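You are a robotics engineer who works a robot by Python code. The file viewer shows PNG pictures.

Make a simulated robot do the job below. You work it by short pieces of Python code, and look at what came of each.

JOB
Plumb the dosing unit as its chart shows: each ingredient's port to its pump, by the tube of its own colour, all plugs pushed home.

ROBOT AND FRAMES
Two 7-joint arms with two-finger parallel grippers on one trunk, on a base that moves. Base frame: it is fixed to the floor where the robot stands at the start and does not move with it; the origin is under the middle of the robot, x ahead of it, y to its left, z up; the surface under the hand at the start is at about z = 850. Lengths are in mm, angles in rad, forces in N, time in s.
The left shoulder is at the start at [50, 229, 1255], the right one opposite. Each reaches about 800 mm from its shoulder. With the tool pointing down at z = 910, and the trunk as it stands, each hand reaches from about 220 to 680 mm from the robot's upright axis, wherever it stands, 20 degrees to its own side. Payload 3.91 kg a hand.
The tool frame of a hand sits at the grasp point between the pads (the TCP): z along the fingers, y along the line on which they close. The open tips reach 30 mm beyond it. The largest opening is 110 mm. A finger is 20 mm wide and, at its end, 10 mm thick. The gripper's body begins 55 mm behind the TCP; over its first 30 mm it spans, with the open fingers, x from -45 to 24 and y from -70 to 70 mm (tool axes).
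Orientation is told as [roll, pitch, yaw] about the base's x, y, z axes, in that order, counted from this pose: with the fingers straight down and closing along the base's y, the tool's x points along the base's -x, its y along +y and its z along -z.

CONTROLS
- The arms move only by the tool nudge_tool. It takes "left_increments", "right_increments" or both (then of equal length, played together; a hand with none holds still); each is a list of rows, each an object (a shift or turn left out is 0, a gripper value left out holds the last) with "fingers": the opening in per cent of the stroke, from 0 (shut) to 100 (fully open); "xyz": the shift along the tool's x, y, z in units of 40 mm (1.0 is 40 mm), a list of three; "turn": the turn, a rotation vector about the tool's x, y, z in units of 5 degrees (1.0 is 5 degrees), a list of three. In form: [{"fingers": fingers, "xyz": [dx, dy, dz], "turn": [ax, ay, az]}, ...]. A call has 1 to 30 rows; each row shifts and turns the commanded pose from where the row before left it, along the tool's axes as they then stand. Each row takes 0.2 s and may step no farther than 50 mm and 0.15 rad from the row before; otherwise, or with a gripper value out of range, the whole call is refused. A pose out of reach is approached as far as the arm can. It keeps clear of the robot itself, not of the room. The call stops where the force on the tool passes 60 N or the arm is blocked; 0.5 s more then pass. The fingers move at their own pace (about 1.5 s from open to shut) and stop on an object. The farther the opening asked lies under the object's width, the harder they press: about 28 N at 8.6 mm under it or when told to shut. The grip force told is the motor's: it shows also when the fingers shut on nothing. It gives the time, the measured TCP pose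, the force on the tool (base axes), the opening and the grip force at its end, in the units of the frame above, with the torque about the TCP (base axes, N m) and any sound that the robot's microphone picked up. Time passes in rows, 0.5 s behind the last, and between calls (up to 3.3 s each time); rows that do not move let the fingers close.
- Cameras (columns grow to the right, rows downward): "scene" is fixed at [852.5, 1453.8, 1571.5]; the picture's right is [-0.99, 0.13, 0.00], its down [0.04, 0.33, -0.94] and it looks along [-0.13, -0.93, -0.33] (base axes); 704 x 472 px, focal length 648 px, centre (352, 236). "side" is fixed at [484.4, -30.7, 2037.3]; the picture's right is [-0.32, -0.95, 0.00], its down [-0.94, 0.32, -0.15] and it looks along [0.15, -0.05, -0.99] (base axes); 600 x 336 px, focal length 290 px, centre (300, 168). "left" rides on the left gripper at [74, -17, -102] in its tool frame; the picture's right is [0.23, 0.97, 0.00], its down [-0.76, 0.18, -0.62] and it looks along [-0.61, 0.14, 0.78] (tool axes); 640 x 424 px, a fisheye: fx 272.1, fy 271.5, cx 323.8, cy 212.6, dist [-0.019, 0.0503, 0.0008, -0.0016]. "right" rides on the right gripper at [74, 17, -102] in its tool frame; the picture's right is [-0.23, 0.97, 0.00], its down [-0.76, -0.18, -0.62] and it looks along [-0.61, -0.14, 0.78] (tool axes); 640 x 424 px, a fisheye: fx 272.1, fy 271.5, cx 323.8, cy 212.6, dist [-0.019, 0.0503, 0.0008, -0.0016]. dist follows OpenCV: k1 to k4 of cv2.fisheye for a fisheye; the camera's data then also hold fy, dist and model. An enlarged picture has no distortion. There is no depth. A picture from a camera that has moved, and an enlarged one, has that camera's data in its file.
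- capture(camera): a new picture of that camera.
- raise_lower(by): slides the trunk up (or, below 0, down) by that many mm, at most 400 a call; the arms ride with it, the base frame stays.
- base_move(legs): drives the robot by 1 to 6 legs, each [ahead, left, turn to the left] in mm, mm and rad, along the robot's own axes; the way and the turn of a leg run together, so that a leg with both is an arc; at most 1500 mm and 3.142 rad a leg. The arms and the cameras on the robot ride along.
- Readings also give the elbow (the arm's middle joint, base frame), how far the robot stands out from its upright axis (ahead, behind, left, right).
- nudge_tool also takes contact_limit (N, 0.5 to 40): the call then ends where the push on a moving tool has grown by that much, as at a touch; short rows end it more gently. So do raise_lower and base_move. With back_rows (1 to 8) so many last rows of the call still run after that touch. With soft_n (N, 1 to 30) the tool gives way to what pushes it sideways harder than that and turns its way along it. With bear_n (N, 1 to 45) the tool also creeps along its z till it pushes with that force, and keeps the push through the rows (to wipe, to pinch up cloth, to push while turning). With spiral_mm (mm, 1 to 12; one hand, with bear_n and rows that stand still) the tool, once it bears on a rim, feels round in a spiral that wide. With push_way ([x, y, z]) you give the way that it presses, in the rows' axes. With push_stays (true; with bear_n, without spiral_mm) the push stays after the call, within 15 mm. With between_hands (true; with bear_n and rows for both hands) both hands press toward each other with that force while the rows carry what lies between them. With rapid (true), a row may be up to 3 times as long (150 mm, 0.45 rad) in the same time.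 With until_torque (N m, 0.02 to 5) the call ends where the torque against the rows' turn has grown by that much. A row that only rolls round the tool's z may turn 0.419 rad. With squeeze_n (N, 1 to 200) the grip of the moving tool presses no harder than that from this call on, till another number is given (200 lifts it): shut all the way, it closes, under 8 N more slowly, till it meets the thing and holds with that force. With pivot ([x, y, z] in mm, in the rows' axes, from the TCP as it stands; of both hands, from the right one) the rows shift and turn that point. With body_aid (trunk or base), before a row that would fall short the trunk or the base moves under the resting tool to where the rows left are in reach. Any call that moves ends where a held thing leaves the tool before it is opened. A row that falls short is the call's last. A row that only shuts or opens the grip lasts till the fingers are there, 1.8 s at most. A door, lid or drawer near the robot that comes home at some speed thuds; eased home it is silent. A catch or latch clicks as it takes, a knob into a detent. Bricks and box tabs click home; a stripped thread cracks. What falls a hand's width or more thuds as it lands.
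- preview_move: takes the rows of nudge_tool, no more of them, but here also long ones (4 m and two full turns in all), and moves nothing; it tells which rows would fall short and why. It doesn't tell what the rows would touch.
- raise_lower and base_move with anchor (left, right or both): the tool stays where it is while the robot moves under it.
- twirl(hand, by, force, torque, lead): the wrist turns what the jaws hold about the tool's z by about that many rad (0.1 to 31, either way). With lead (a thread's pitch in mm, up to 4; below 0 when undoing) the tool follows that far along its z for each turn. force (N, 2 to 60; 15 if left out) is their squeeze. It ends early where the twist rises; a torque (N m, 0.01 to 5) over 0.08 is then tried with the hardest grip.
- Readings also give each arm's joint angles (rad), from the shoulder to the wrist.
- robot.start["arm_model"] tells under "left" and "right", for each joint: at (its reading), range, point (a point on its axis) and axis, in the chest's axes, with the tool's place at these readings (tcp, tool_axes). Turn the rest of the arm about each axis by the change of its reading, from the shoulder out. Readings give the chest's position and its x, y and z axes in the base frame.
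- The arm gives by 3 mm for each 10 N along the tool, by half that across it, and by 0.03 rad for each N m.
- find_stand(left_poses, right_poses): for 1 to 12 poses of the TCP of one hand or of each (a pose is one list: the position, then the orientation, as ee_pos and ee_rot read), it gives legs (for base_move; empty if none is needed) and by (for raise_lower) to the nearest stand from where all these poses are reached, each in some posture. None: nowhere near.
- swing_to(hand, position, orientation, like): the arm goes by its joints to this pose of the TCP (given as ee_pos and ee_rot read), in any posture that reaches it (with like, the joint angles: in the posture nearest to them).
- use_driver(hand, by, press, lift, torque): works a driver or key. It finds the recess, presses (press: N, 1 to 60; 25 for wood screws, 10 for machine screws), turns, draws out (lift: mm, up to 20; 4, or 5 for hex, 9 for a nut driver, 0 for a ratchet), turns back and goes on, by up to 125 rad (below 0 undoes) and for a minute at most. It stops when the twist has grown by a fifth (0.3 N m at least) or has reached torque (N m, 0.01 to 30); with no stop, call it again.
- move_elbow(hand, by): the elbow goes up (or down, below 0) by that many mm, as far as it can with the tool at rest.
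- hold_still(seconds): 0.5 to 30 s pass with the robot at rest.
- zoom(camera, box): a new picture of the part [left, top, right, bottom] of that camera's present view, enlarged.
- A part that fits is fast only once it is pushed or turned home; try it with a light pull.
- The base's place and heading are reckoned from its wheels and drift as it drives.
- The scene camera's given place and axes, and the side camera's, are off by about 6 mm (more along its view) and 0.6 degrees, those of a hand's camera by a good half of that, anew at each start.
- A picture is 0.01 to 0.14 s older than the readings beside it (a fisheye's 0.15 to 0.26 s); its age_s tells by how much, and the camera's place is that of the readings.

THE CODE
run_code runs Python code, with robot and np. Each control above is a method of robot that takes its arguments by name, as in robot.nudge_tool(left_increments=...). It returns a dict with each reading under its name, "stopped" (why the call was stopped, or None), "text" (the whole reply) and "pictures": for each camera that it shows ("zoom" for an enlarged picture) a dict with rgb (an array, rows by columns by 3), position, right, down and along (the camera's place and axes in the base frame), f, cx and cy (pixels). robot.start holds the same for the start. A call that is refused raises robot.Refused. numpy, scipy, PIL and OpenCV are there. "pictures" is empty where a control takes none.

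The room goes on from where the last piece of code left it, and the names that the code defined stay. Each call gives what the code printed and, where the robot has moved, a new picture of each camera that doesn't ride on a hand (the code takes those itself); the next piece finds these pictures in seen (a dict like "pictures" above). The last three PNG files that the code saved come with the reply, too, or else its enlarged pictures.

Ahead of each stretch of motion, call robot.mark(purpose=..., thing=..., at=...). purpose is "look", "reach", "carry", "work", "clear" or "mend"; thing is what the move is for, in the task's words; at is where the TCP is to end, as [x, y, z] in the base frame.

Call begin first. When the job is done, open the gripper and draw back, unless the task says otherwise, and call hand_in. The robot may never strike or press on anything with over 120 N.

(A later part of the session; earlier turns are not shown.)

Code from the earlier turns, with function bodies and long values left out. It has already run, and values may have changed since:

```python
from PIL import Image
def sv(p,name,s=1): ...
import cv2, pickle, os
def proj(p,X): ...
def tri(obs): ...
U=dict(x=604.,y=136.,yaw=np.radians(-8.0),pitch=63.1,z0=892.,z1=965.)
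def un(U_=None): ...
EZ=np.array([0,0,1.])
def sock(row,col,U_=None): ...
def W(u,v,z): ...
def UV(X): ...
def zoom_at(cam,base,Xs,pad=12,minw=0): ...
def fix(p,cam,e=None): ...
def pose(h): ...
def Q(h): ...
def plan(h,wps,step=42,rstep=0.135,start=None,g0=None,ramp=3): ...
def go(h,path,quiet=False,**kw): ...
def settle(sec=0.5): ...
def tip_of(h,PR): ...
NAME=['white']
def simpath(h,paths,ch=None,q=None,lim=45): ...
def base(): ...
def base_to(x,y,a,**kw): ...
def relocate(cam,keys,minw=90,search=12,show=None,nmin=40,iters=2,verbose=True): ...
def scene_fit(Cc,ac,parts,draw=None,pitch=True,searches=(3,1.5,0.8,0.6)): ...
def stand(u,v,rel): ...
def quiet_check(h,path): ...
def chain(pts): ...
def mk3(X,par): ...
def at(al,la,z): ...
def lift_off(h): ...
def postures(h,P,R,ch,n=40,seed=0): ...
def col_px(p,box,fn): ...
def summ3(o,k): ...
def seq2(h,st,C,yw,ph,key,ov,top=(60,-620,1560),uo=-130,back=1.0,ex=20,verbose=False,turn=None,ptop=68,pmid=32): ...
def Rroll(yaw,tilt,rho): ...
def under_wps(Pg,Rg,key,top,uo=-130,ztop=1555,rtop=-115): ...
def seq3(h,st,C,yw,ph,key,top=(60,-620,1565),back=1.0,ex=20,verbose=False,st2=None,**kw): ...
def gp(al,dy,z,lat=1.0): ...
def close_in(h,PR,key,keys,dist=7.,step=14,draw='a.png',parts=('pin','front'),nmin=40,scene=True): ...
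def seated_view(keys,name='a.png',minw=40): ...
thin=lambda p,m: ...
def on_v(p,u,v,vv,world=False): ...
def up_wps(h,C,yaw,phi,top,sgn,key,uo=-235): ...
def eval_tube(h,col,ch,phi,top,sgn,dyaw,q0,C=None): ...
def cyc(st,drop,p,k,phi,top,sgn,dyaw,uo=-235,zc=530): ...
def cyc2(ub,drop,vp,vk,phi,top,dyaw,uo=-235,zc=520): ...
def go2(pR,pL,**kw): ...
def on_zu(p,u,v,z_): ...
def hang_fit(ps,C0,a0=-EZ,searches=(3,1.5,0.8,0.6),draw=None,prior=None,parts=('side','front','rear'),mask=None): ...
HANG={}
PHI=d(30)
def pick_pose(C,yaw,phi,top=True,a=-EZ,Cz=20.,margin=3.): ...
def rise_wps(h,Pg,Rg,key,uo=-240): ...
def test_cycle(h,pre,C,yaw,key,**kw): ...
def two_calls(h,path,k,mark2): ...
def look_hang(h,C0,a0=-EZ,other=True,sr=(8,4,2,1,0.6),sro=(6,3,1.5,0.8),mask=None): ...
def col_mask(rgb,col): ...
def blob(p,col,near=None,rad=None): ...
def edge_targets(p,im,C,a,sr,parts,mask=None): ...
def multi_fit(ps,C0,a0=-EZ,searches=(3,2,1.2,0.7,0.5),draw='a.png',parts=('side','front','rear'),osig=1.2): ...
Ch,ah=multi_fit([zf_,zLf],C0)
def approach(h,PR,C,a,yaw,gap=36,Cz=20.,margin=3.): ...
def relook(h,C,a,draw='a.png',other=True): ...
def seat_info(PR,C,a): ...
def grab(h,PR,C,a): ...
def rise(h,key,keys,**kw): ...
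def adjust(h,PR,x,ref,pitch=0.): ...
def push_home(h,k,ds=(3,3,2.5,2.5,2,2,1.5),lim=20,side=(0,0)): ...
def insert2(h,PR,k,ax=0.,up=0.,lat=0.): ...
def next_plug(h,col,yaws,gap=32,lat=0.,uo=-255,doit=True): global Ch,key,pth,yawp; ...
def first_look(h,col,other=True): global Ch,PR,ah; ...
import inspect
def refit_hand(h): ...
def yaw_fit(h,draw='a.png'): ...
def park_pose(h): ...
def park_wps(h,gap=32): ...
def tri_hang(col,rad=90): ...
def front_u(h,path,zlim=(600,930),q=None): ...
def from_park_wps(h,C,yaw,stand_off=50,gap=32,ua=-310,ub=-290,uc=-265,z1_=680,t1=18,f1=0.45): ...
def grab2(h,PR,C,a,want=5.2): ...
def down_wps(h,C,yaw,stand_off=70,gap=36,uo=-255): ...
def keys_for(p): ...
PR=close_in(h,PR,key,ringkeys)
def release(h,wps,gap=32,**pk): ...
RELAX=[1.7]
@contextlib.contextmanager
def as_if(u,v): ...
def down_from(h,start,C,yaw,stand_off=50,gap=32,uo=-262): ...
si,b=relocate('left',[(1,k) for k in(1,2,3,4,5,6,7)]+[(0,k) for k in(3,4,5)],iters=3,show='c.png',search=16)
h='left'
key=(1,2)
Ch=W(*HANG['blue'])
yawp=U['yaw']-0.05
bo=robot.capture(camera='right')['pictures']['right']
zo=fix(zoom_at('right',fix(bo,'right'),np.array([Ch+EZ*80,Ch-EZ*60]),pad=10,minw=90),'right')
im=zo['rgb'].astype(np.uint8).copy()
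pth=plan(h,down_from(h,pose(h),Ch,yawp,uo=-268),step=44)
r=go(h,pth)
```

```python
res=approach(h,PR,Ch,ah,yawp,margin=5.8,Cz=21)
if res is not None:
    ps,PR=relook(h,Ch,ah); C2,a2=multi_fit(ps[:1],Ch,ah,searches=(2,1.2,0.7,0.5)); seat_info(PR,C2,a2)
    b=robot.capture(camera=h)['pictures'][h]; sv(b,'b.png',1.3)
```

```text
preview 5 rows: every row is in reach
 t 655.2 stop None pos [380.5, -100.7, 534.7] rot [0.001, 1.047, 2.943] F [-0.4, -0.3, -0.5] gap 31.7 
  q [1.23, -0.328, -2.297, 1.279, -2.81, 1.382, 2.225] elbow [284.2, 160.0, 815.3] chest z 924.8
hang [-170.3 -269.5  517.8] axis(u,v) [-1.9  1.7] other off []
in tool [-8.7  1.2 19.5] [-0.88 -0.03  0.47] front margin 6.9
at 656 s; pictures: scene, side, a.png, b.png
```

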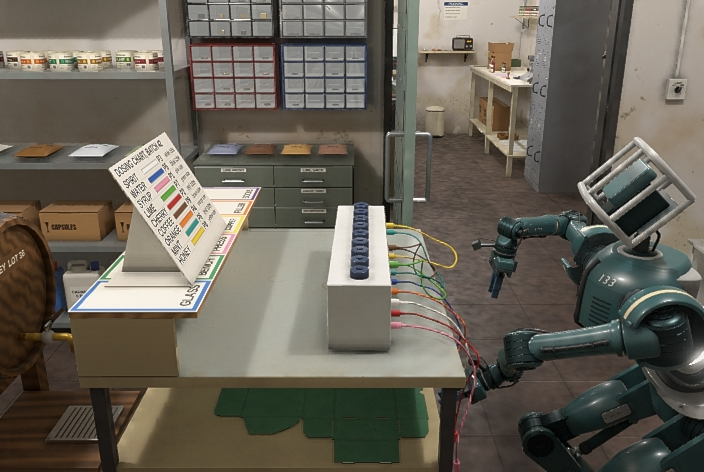

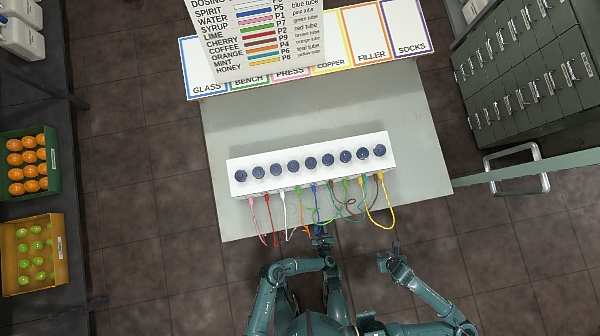

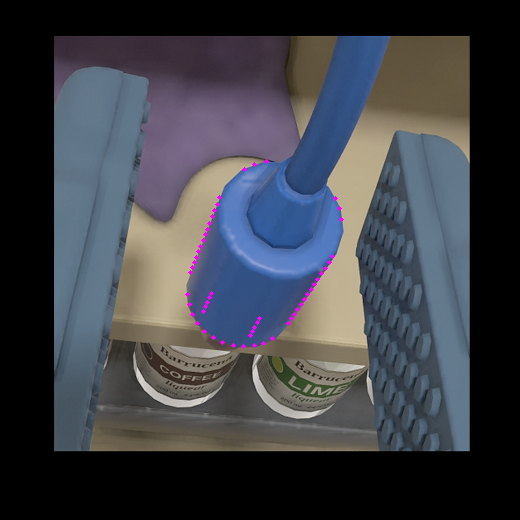

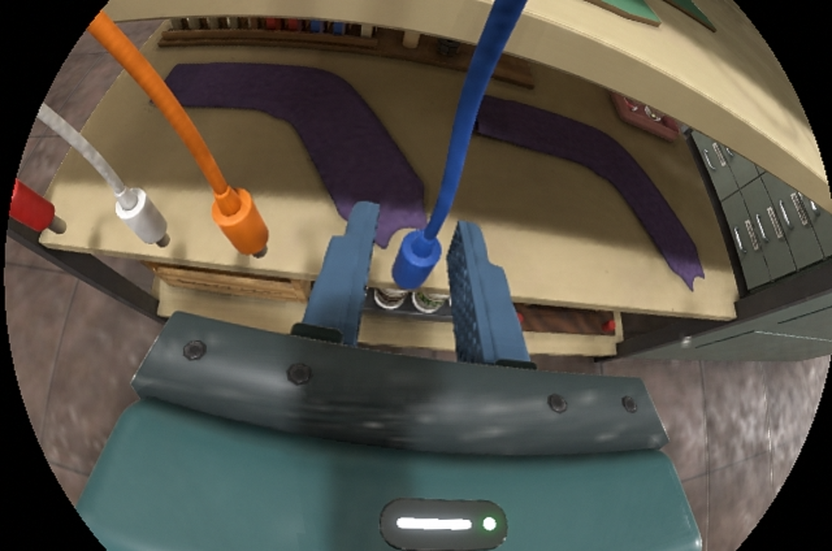

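```python
g=grab2(h,PR,C2,a2,want=6.2); print(g)
Pn,Rn=pose(h)
for uo in(-255,):
    w=rise_wps(h,Pn,Rn,key,uo=uo); path=plan(h,w,step=38,rstep=0.13,ramp=3); simpath(h,[('rise',path)],lim=50); print(front_u(h,path,zlim=(760,930))); print(quiet_check(h,path))
```

```text
in tool [-8.7  1.2 19.5] [-0.88 -0.03  0.47] front margin 6.9
 t 656.9 stop None pos [380.2, -100.4, 534.5] rot [0.002, 1.047, 2.943] F [-0.1, 0.3, -0.5] gap 14.6 
  q [1.23, -0.328, -2.297, 1.281, -2.812, 1.384, 2.227] elbow [284.2, 160.0, 815.3] chest z 924.8
INH (array([-8.7 ,  0.  , 19.48]), array([-0.88,  0.  ,  0.47])) shift 0.0
14.6
rise 28 maxerr 0.0 end q [ 2.15  0.38 -1.68  1.42 -1.48  1.51 -2.11] margin [0.63 0.1  0.33 0.48 0.03 0.43 0.84] end elbow [ 298.  370. 1084.] 
    near: {'finger-shelves': 21}
{'upper': (-238, -12, 920), 'fore': (-246, -12, 920), 'elbow': (-230, -12, 920), 'cam': (-251, -265, 766), 'wrist': (-298, -251, 786), 'body': (-259, -218, 763), 'box': (-290, -158, 928), 'finger': (-214, -181, 921)}
(True, 'every row is in reach')
at 657 s; pictures: scene, side, a.png
```

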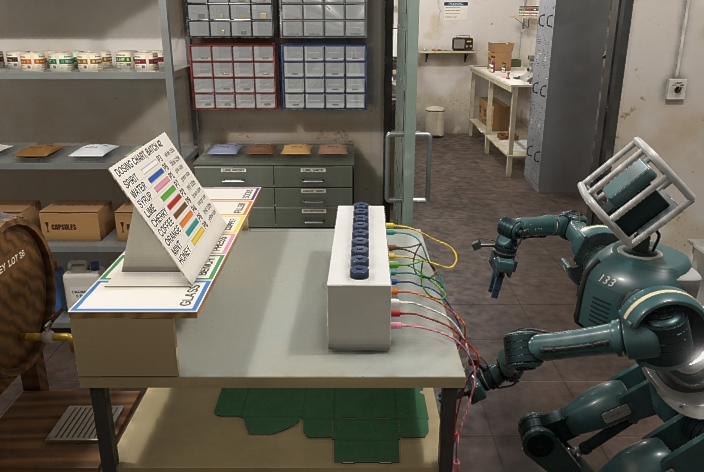

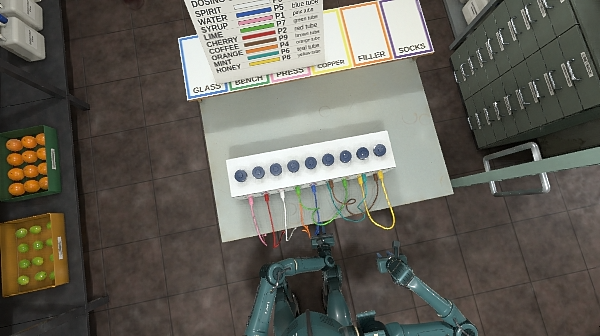

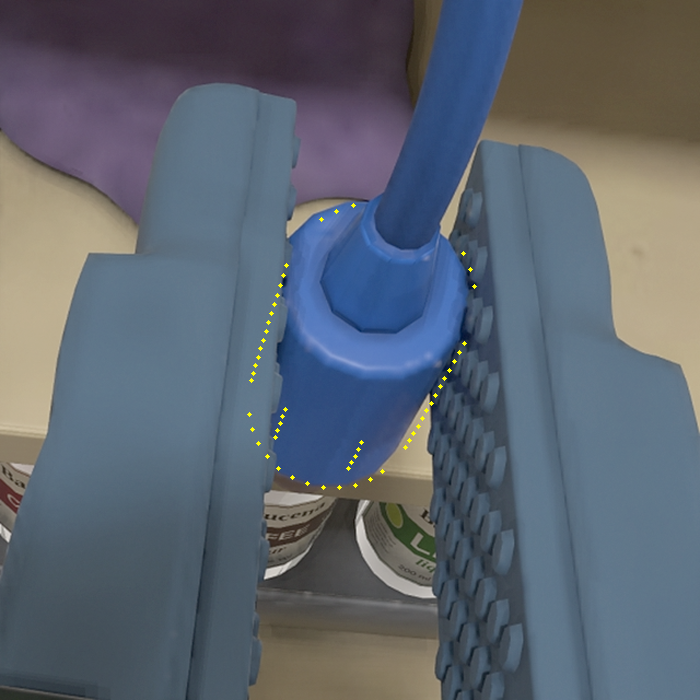

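```python
ringkeys=keys_for(2)+[(1,5),(0,4)]
PR=rise(h,key,ringkeys,uo=-255)
if PR is not None:
    tp,aw=tip_of(h,PR); x=scene_fit(tp-28*aw,aw,('pin','front'),draw='a.png',pitch=False,searches=(4,2,1,0.6))
```

```text
rise 28 maxerr 0.0 end q [ 2.15  0.38 -1.68  1.42 -1.48  1.51 -2.11] margin [0.63 0.1  0.33 0.48 0.03 0.43 0.84] end elbow [ 298.  370. 1084.] 
    near: {'finger-shelves': 21}
preview 29 rows: every row is in reach
 t 662.9 stop None pos [506.9, 89.5, 981.1] rot [0.0, -0.491, -0.14] F [-0.2, -0.5, -0.6] gap 14.7 
  q [2.039, 0.389, -1.524, 1.433, -1.599, 1.606, -2.094] elbow [311.7, 370.6, 1059.5] chest z 926.1
  err [-1.18 -0.01 -0.04] [-0.5 -3.2  6.9]
left (1, 1) [-0.2 -0. ] n28 REJ; (1, 2) [-0. -0.] n26 REJ; (1, 3) [0. 0.] n72; (1, 4) [ 0. -0.] n57; (0, 1) [ 0. -0.] n57; (0, 2) [0.1 0. ] n38 REJ; (0, 3) [-0.   0.1] n57; (1, 5) [ 0. -0.] n72; (0, 4) [-0.1 -0.1] n56
  U x,y,yaw 600.9 139.4 -0.1468 z0 891.9 e [ 0.16 -0.24  0.36  0.25  0.36  0.42]
tip-socket (in,left,up) [-42.27   2.49   2.76] axis yaw,pitch deg [0.35 0.19]
tip-socket (in,left,up) [-41.36   0.26   3.37] axis yaw,pitch deg [0.51 0.18]
scene fit up,axial [-0.55 -3.48] pitch deg -1.8 14 16
scene fit up,axial [-0.58 -3.4 ] pitch deg -0.0 12 16
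at 663 s; pictures: scene, side, c.png, b.png, a.png
```

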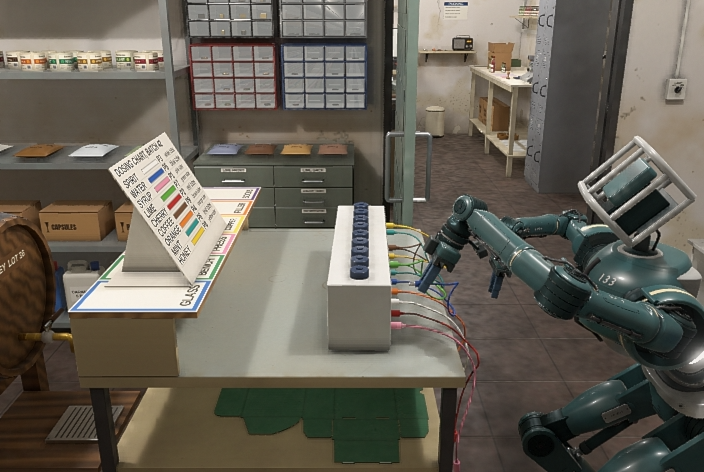

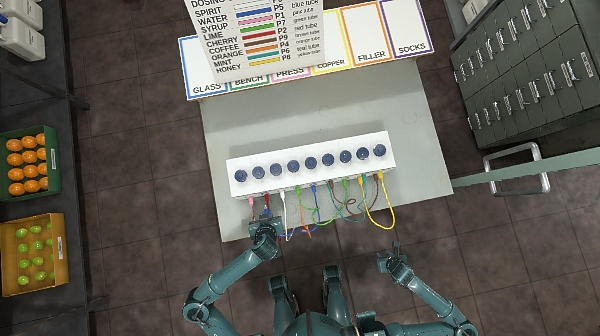

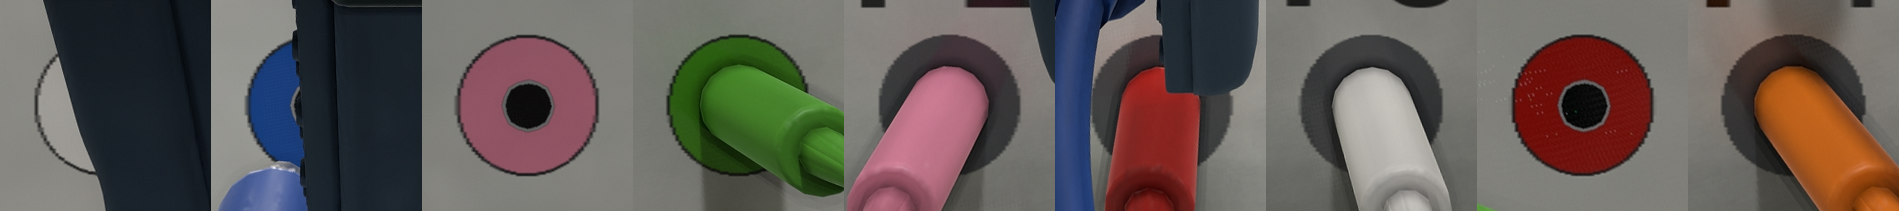

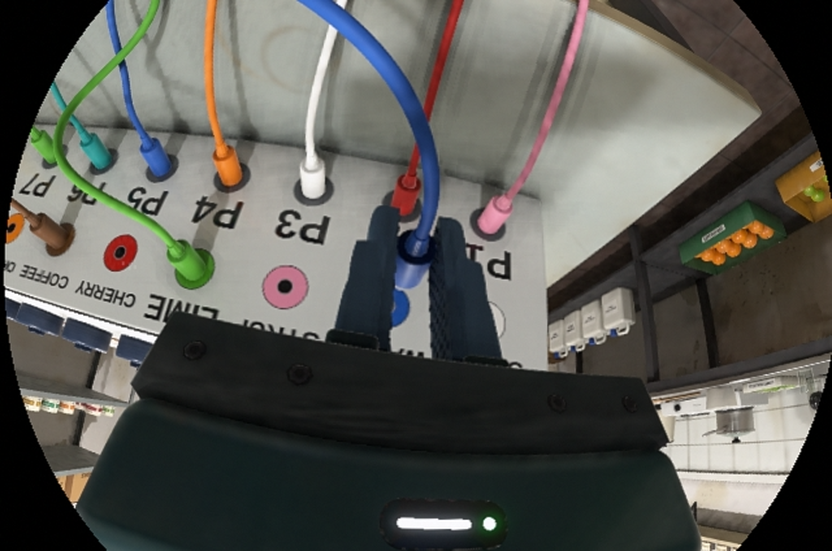

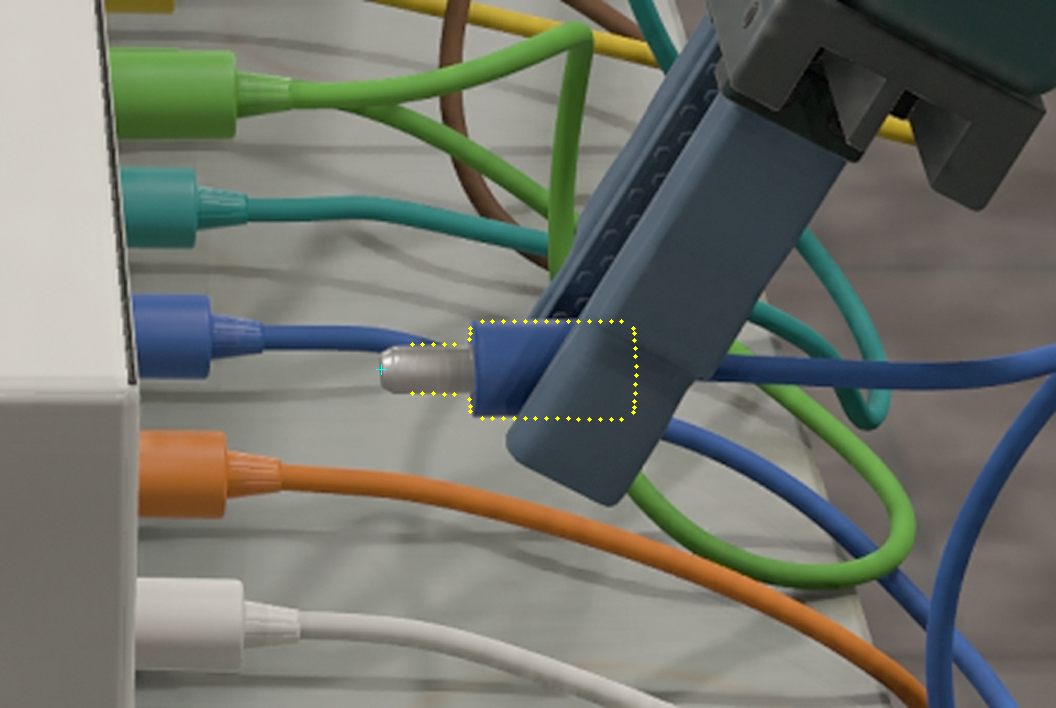

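```python
n,t=un()
for k_ in((1,4),(0,3),(0,4)):
    try: scene_fit(sock(*k_)-13*n,n,('side','rear'),draw='c.png',pitch=False,searches=(3,2,1,0.6))
    except Exception as e: print(e)
adjust(h,PR,[-0.5,-3.6],[-1.2,-1.45])
PR=close_in(h,PR,key,ringkeys)
```

```text
scene fit up,axial [-0.4  -1.37] pitch deg 0.0 28 40
scene fit up,axial [-1.65 -1.29] pitch deg 0.0 23 40
scene fit up,axial [-1.02 -1.12] pitch deg 0.0 15 40
INH (array([-9.03, -0.  , 18.86]), array([-0.88, -0.  ,  0.47]))
INH [-7.13 -0.   17.85] front margin 4.8
 t 664.5 stop None pos [542.3, 84.5, 975.3] rot [-0.003, -0.489, -0.149] F [-0.7, 0.0, -0.5] gap 14.7 
  q [2.007, 0.325, -1.536, 1.262, -1.621, 1.571, -2.208] elbow [319.6, 348.1, 1055.5] chest z 926.1
left (1, 1) [-0. -0.] n61; (1, 2) [ 0. -0.] n27 REJ; (1, 3) [-0. -0.] n72; (1, 4) [0. 0.] n58; (0, 1) [ 0.1 -0. ] n57; (0, 2) [ 0.1 -0.1] n37 REJ; (0, 3) [-0.   0.1] n57; (1, 5) [ 0. -0.] n72; (0, 4) [-0. -0.] n57
  U x,y,yaw 601.2 139.5 -0.1472 z0 891.8 e [-0.13 -0.27 -0.23  0.29  0.13 -0.36]
tip-socket (in,left,up) [-7.55  1.4   0.06] axis yaw,pitch deg [-0.09  0.05]
tip-socket (in,left,up) [-7.61  0.21 -1.77] axis yaw,pitch deg [-0.01  0.13]
  clearance {'finger-unit': 27}
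scene fit up,axial [-1.08 -1.83] pitch deg -0.0 14 16
at 665 s; pictures: scene, side, c.png, a.png, b.png
```

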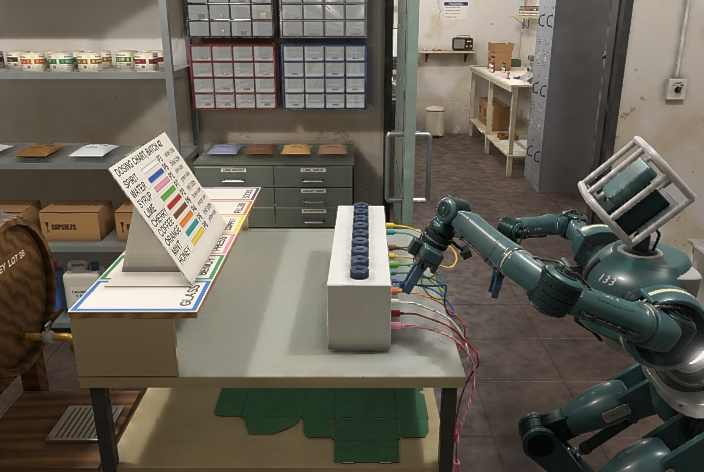

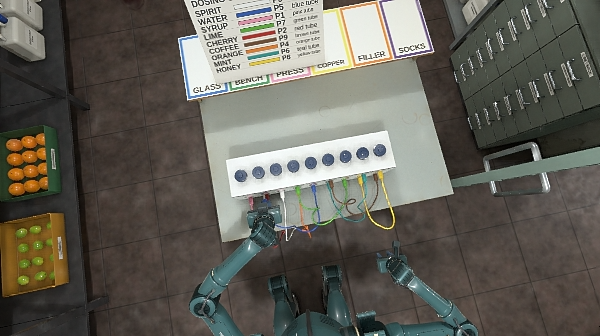

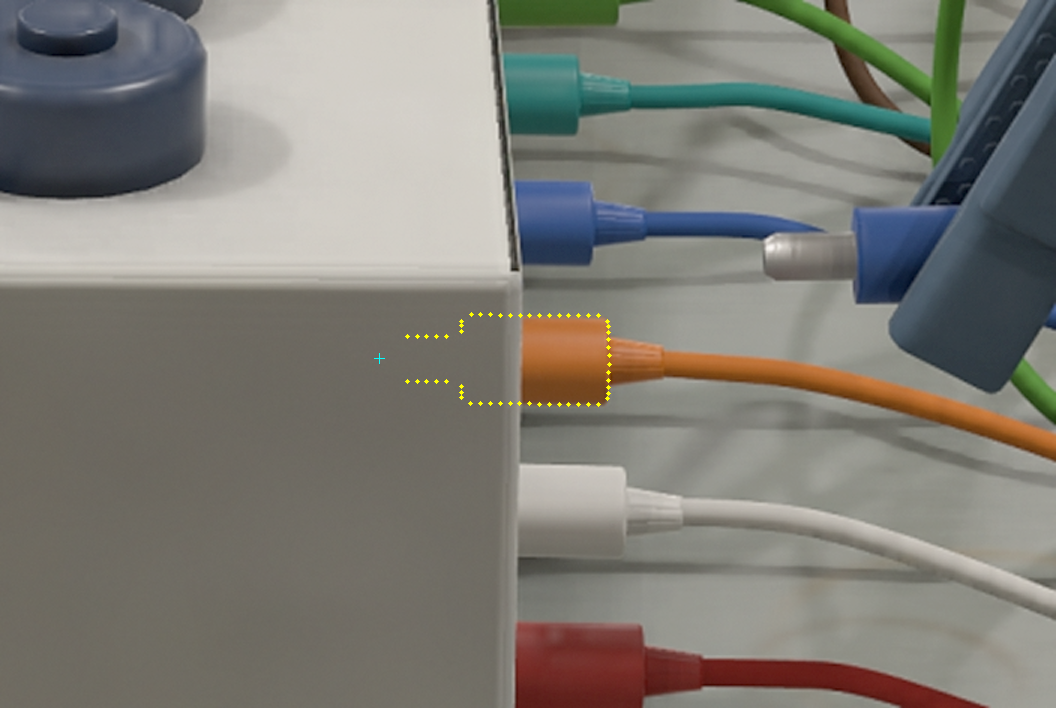

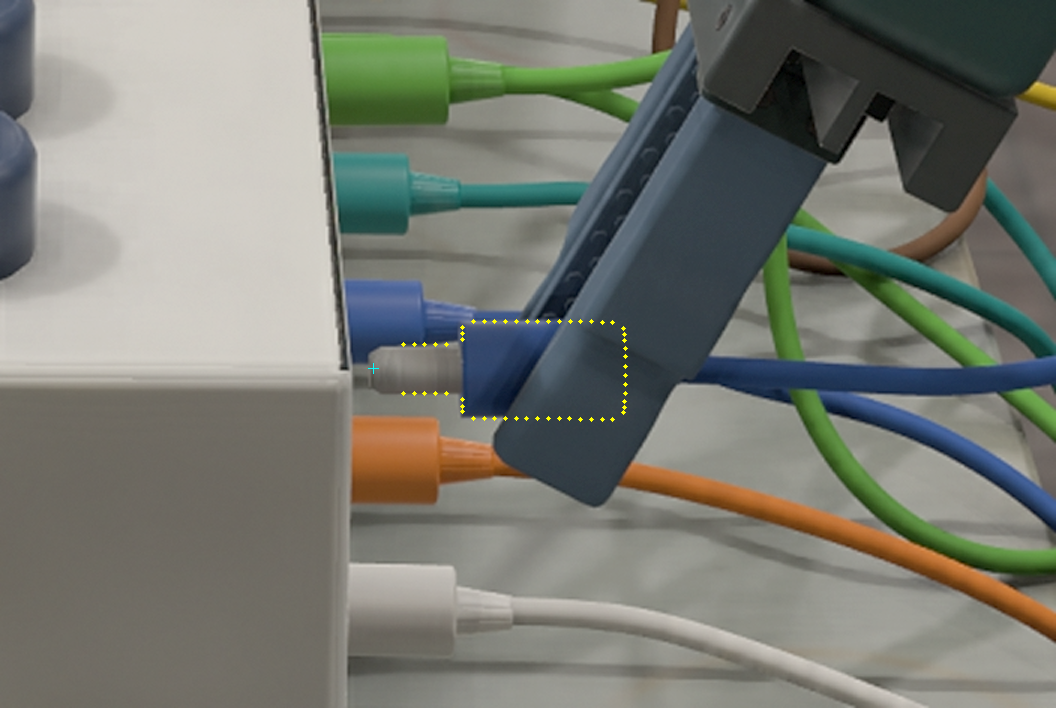

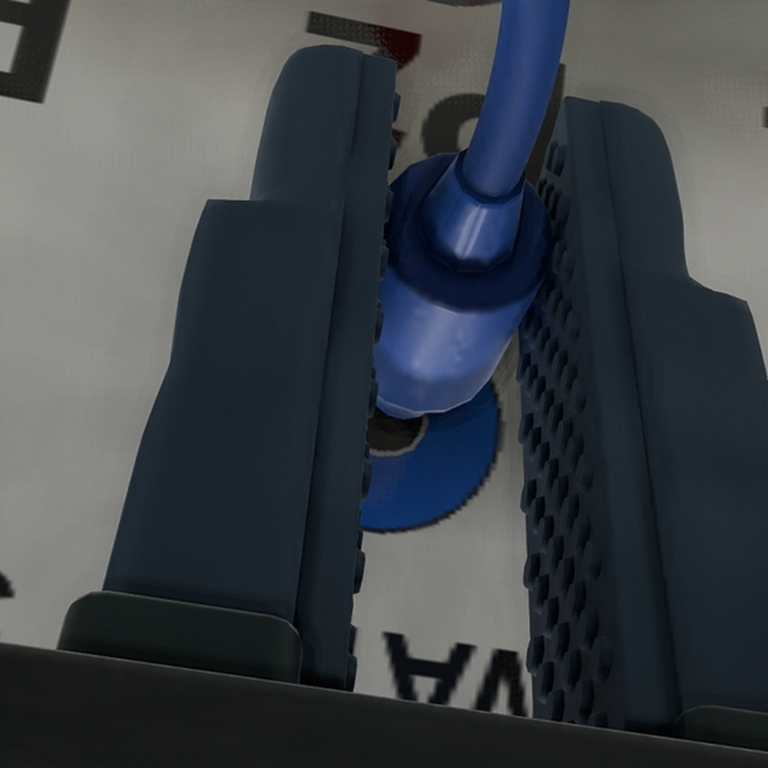

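```python
src=inspect.getsource(push_home).replace("more=(4-f2)*np.clip(back/(f+f2),0.3,0.6)","more=(3.5-f2)*0.36"); exec(src)
ok=insert2(h,PR,key,lat=0.,ax=-0.3); print(ok); seated_view([(1,2),(1,4),(0,5)],'c.png',minw=60)
b=robot.capture(camera=h)['pictures'][h]; sv(b,'b.png',1.3)
```

```text
feel: stop False F [-3.81  1.15 -0.1 ] depth 7.9
tip-socket (in,left,up) [ 8.07 -1.53 -0.27] axis yaw,pitch deg [ 0.33 -0.28]
  push F [-20.23   4.18  -3.4 ] stop False ['heard: snap']
tip-socket (in,left,up) [14.54 -2.46  0.36] axis yaw,pitch deg [ 0.23 -0.9 ]
  pull F [1.4  0.81 0.2 ] []
  pull F [ 4.51  0.97 -0.1 ] []
tip-socket (in,left,up) [15.45 -1.03  0.49] axis yaw,pitch deg [0.32 0.07]
True
at 669 s; pictures: scene, side, c.png, b.png
```

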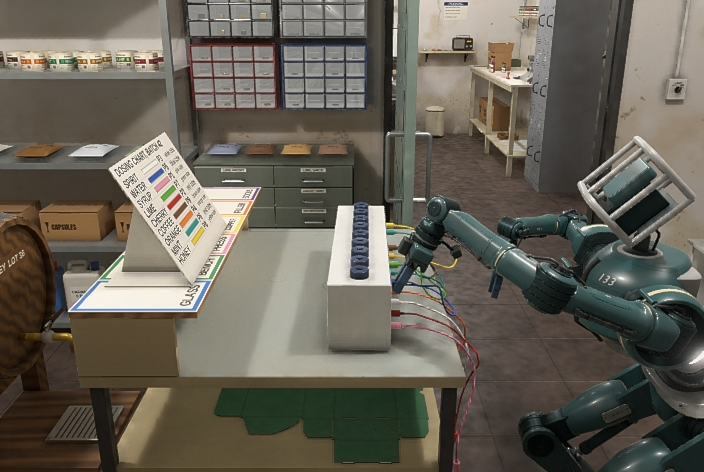

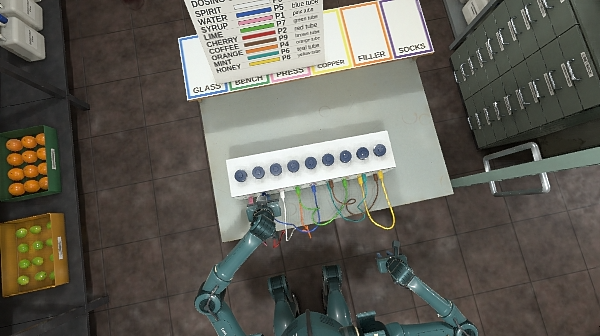

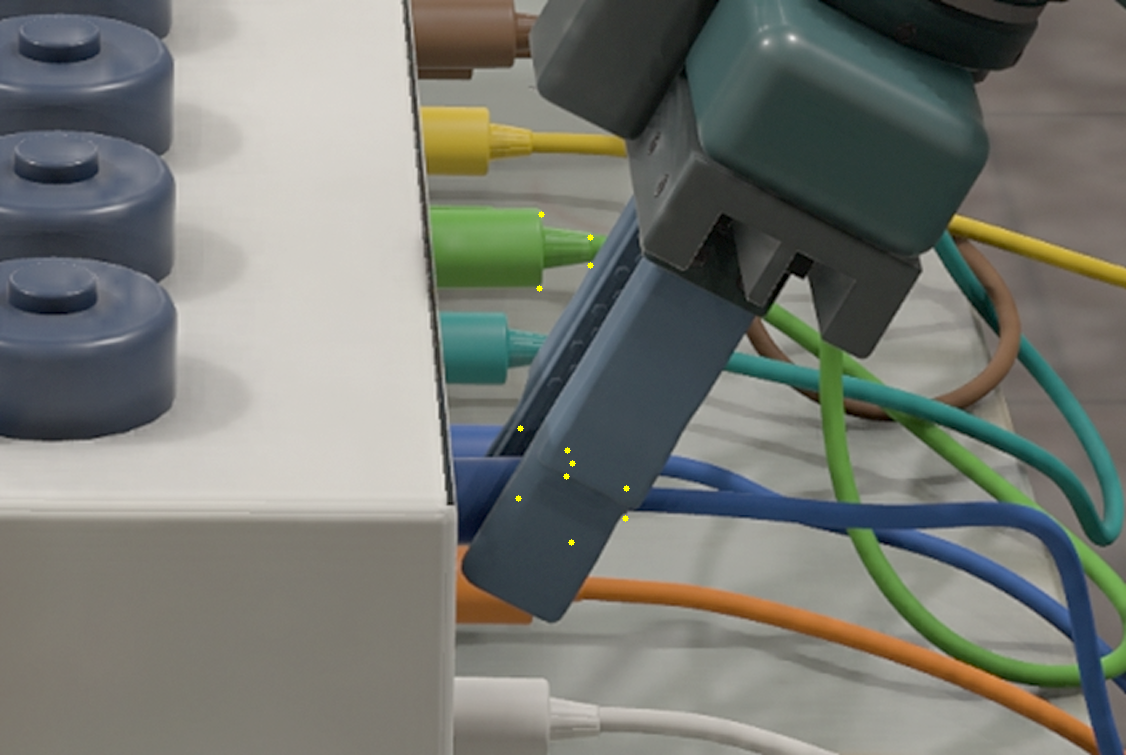

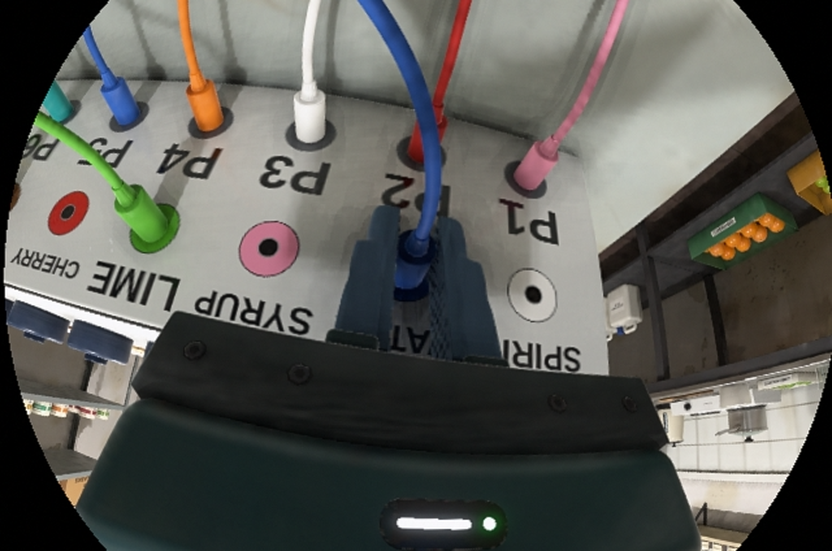

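```python
RELAX[0]=0.5
HANG['white']=(-163,-139,517)
res=next_plug(h,'white',[0.05,0.15,0.25,-0.05],uo=-265,doit=False); print(yawp-U['yaw']); print(front_u(h,pth,zlim=(700,930))); simpath(h,[('down',pth)])
if yawp is not None:
    res=next_plug(h,'white',[yawp-U['yaw']],uo=-265); seated_view([(1,2),(1,4),(0,5)],'c.png',minw=60)
RELAX[0]=0
```

```text
0.05 (True, 11, 23, 'every row is in reach')
0.05
{'finger': (-227, -100, 915), 'body': (-273, -120, 910), 'box': (-302, -66, 928), 'wrist': (-298, -145, 703), 'cam': (-266, -132, 701), 'fore': (-245, 43, 846), 'upper': (-237, 43, 846), 'elbow': (-229, 43, 846)}
down 31 maxerr 0.1 end q [ 1.33 -0.13 -2.46  1.72 -2.82  1.6   2.52] margin [0.61 0.27 0.11 0.16 0.04 0.33 0.48] end elbow [319. 215. 840.] 
    near: {'finger-unit': 2, 'body-unit': 41, 'box-unit': 41}
0.05 (True, 11, 23, 'every row is in reach')
 t 676.5 stop None pos [349.5, 32.9, 530.8] rot [0.002, 1.049, 3.04] F [-1.1, -0.4, 0.1] gap 31.6 
  q [1.304, -0.099, -2.426, 1.74, -2.871, 1.63, 2.487] elbow [319.3, 226.1, 829.8] chest z 926.4
  err [-5.17  0.69  0.14]
tri [-166.4 -140.5  525.7] [1.4, 1.4] blobs 64 14
hang [-165.2 -141.3  526.5] axis(u,v) [-0.8  2.5] other off [ 1.3  0.1 -0. ]
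at 677 s; pictures: scene, side, b.png, a.png, c.png
```

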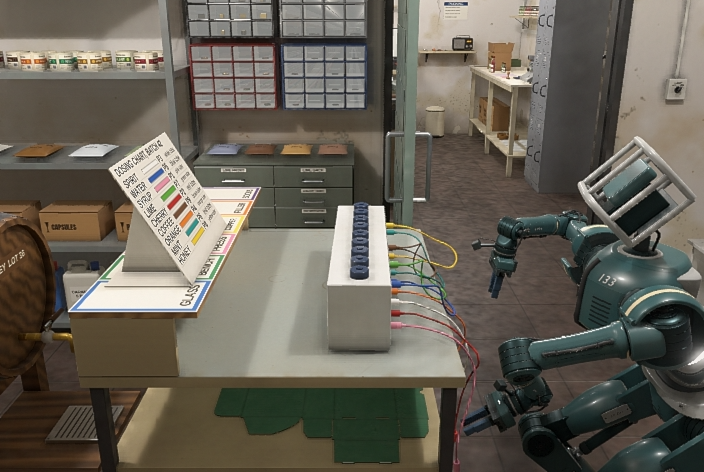

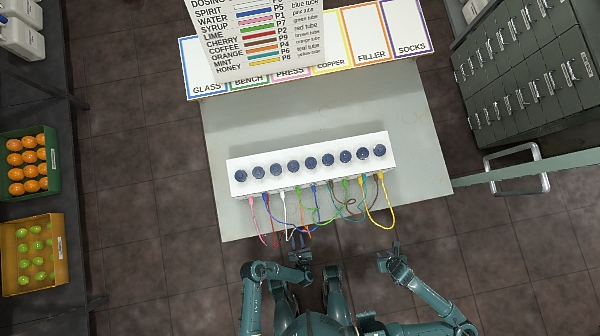

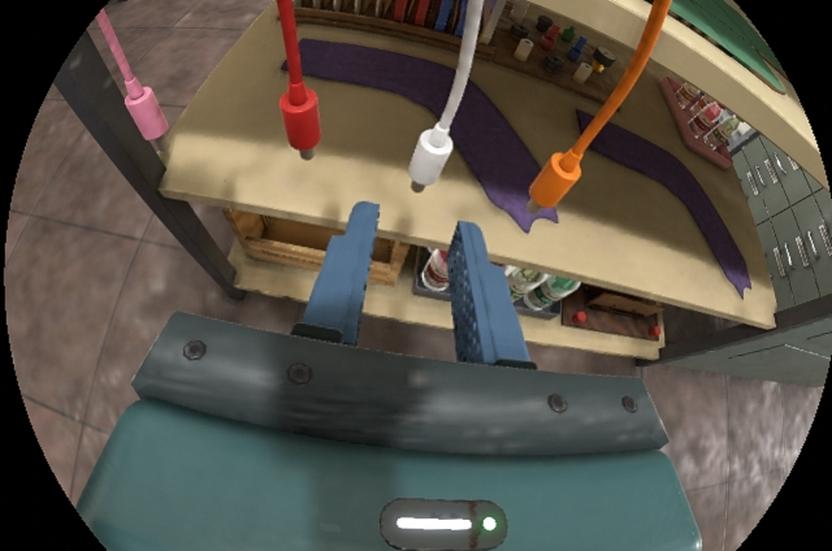

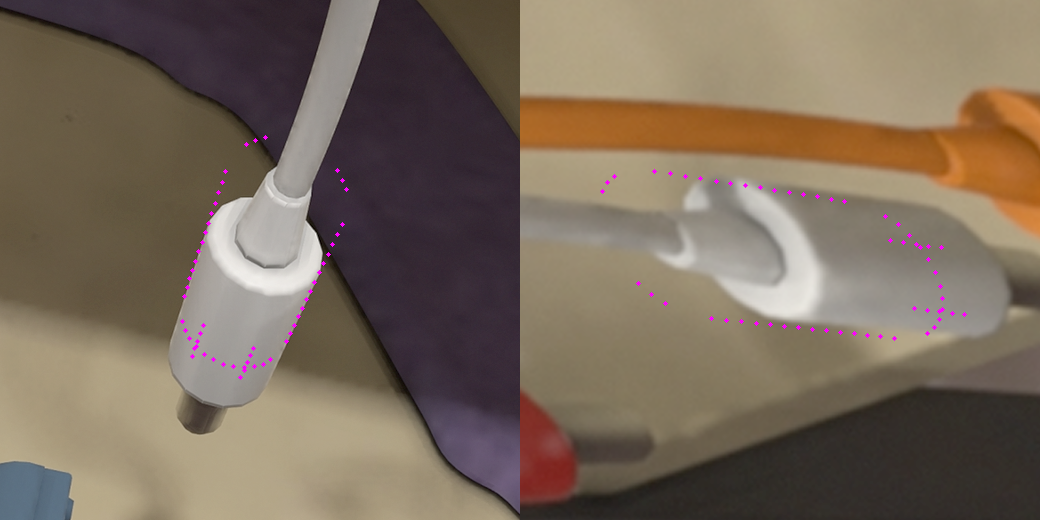

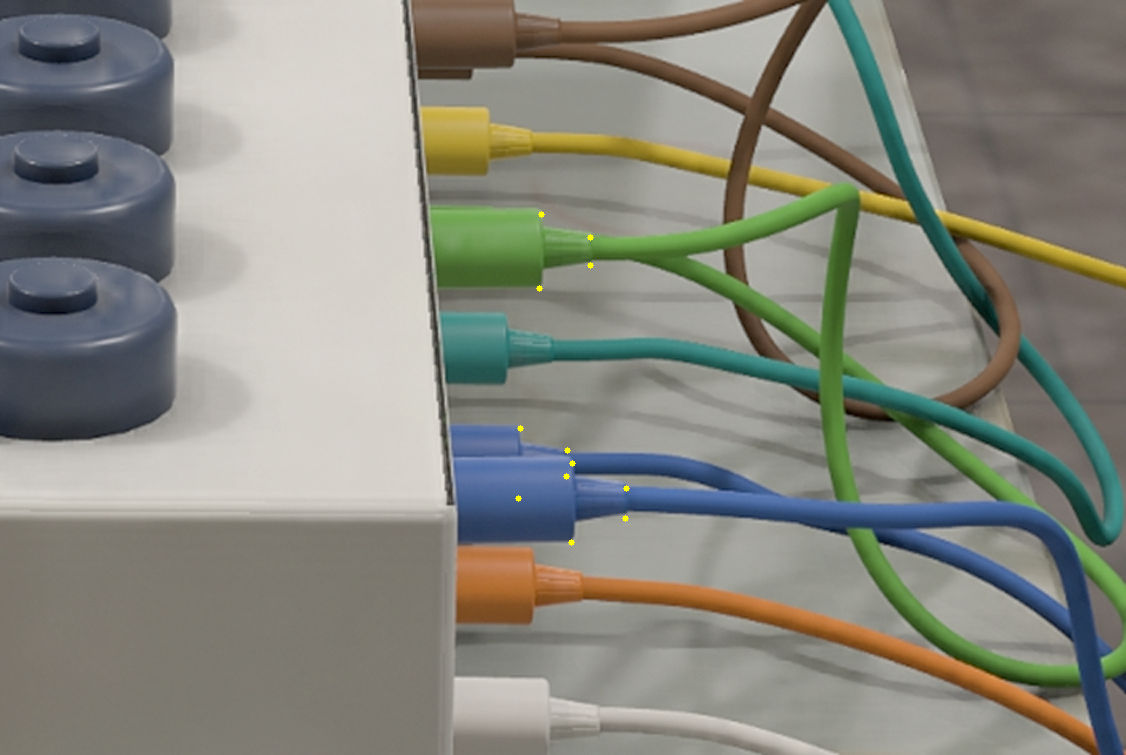

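```python
ps,PR=relook(h,Ch-EZ*10,-EZ)
Ch,ah=multi_fit(ps,Ch-EZ*10.5)
# the other hanging plugs, for later
b=robot.capture(camera=h)['pictures'][h]; bo=robot.capture(camera='right')['pictures']['right']
for c_ in('orange','red','pink'):
    C0=W(*HANG[c_]); o=[]
    try:
        for c,b_ in(('left',b),('right',bo)):
            z=fix(zoom_at(c,fix(b_,c),np.array([C0+EZ*50,C0-EZ*50]),pad=10,minw=70),c); bb=blob(z,c_,proj(z,C0)[0],200); o.append((z,bb[0],bb[1]))
        C1,e=tri(o); print(c_,UV(C1).round(1),e)
    except Exception as ex: print(c_,ex)
```

```text
hang [-165.3 -140.9  516.6] axis(u,v) [-0.   2.2] other off [ 2.2  0.  -0.3]
orange [-170.2 -199.1  529.7] [2.7, 2.7]
red [-172.4  -78.7  537.3] [0.3, 0.3]
pink [-163.7   27.9  521.9] [3.5, 3.5]
at 677 s; pictures: a.png
```

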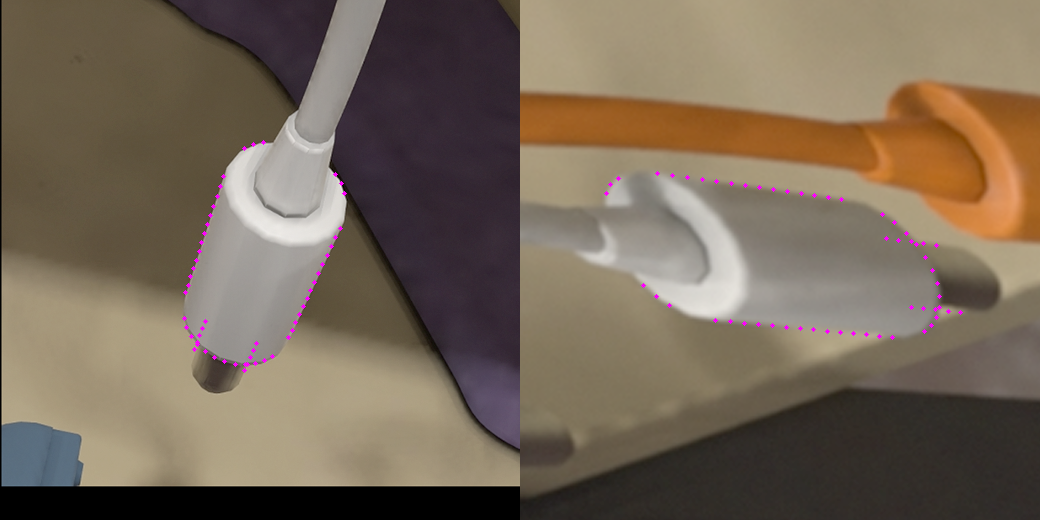

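```python
HANG['orange']=(-170,-199,528); HANG['red']=(-173,-79,535); HANG['pink']=(-166,22,519)
res=approach(h,PR,Ch,ah,yawp,margin=5.5,Cz=21)
if res is not None:
    ps,PR=relook(h,Ch,ah); C2,a2=multi_fit(ps[:1],Ch,ah,searches=(2,1.2,0.7,0.5)); seat_info(PR,C2,a2)
    b=robot.capture(camera=h)['pictures'][h]; sv(b,'b.png',1.3)
```

```text
preview 5 rows: every row is in reach
 t 678.3 stop None pos [403.0, 24.3, 532.9] rot [-0.001, 1.047, 3.045] F [0.6, 0.3, 0.6] gap 31.6 
  q [1.339, -0.066, -2.396, 1.614, -2.862, 1.475, 2.417] elbow [327.6, 235.4, 841.1] chest z 926.4
hang [-164.  -141.4  516. ] axis(u,v) [-0.8  2.3] other off []
in tool [-7.5 -0.6 20.7] [-0.87 -0.04  0.49] front margin 6.3
at 679 s; pictures: scene, side, a.png, b.png
```

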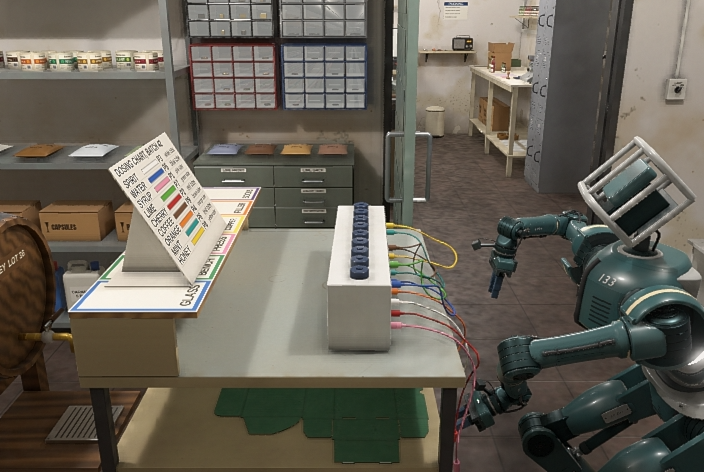

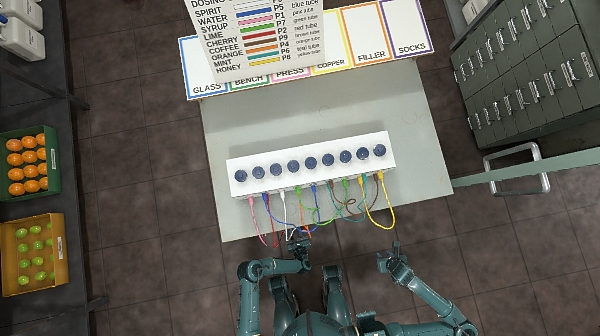

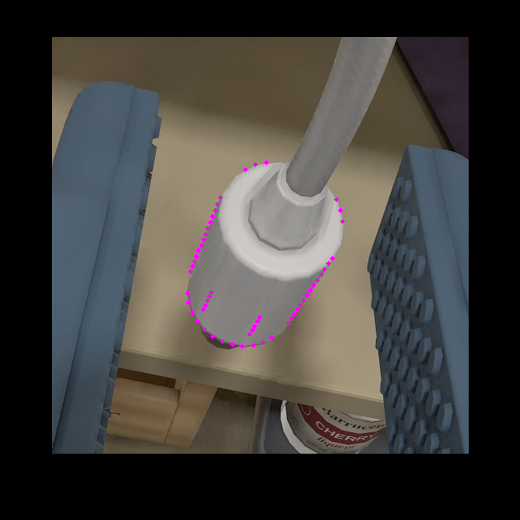

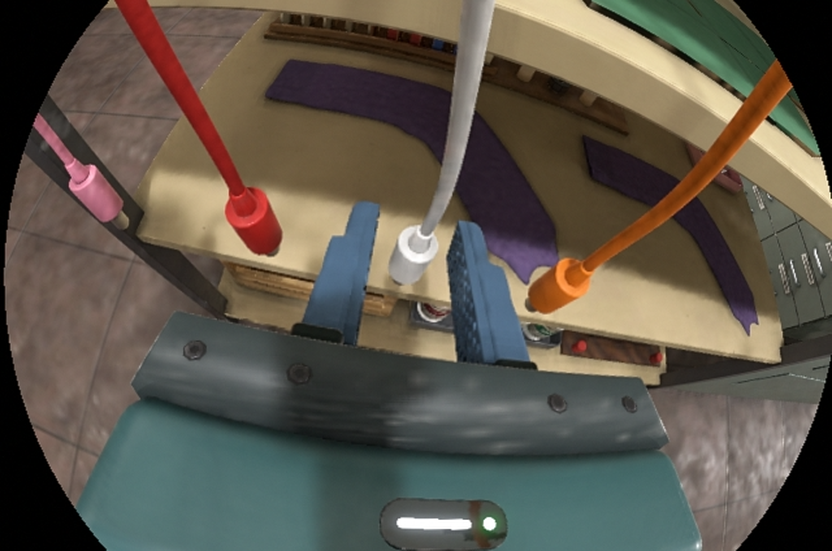

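```python
g=grab2(h,PR,C2,a2,want=5.8); print(g)
Pn,Rn=pose(h)
for uo in(-262,):
    w=rise_wps(h,Pn,Rn,key,uo=uo); path=plan(h,w,step=38,rstep=0.13,ramp=3); simpath(h,[('rise',path)],lim=50); print(front_u(h,path,zlim=(760,930))); print(quiet_check(h,path))
zs=robot.zoom(camera='side',box=[235,180,345,260])['pictures']['zoom']; sv(zs,'b.png',1.2)
```

```text
in tool [-7.5 -0.6 20.7] [-0.87 -0.04  0.49] front margin 6.3
 t 680.0 stop None pos [402.6, 24.2, 533.1] rot [-0.001, 1.047, 3.045] F [-0.3, -0.9, 0.3] gap 14.4 
  q [1.339, -0.066, -2.396, 1.616, -2.862, 1.475, 2.419] elbow [325.4, 233.9, 841.0] chest z 926.4
INH (array([-7.49,  0.  , 20.75]), array([-0.87,  0.  ,  0.49])) shift 0.0
14.4
rise 29 maxerr 0.1 end q [ 2.14  0.56 -1.67  1.52 -1.52  1.51 -2.18] margin [0.63 0.34 0.19 0.15 0.02 0.38 0.61] end elbow [ 289.  422. 1072.] 
    near: {'finger-shelves': 18}
{'fore': (-243, 46, 889), 'cam': (-249, -143, 763), 'wrist': (-301, -136, 780), 'body': (-266, -108, 924), 'finger': (-221, -95, 929), 'box': (-303, -54, 914)}
(True, 'every row is in reach')
at 680 s; pictures: scene, side, a.png, b.png
```

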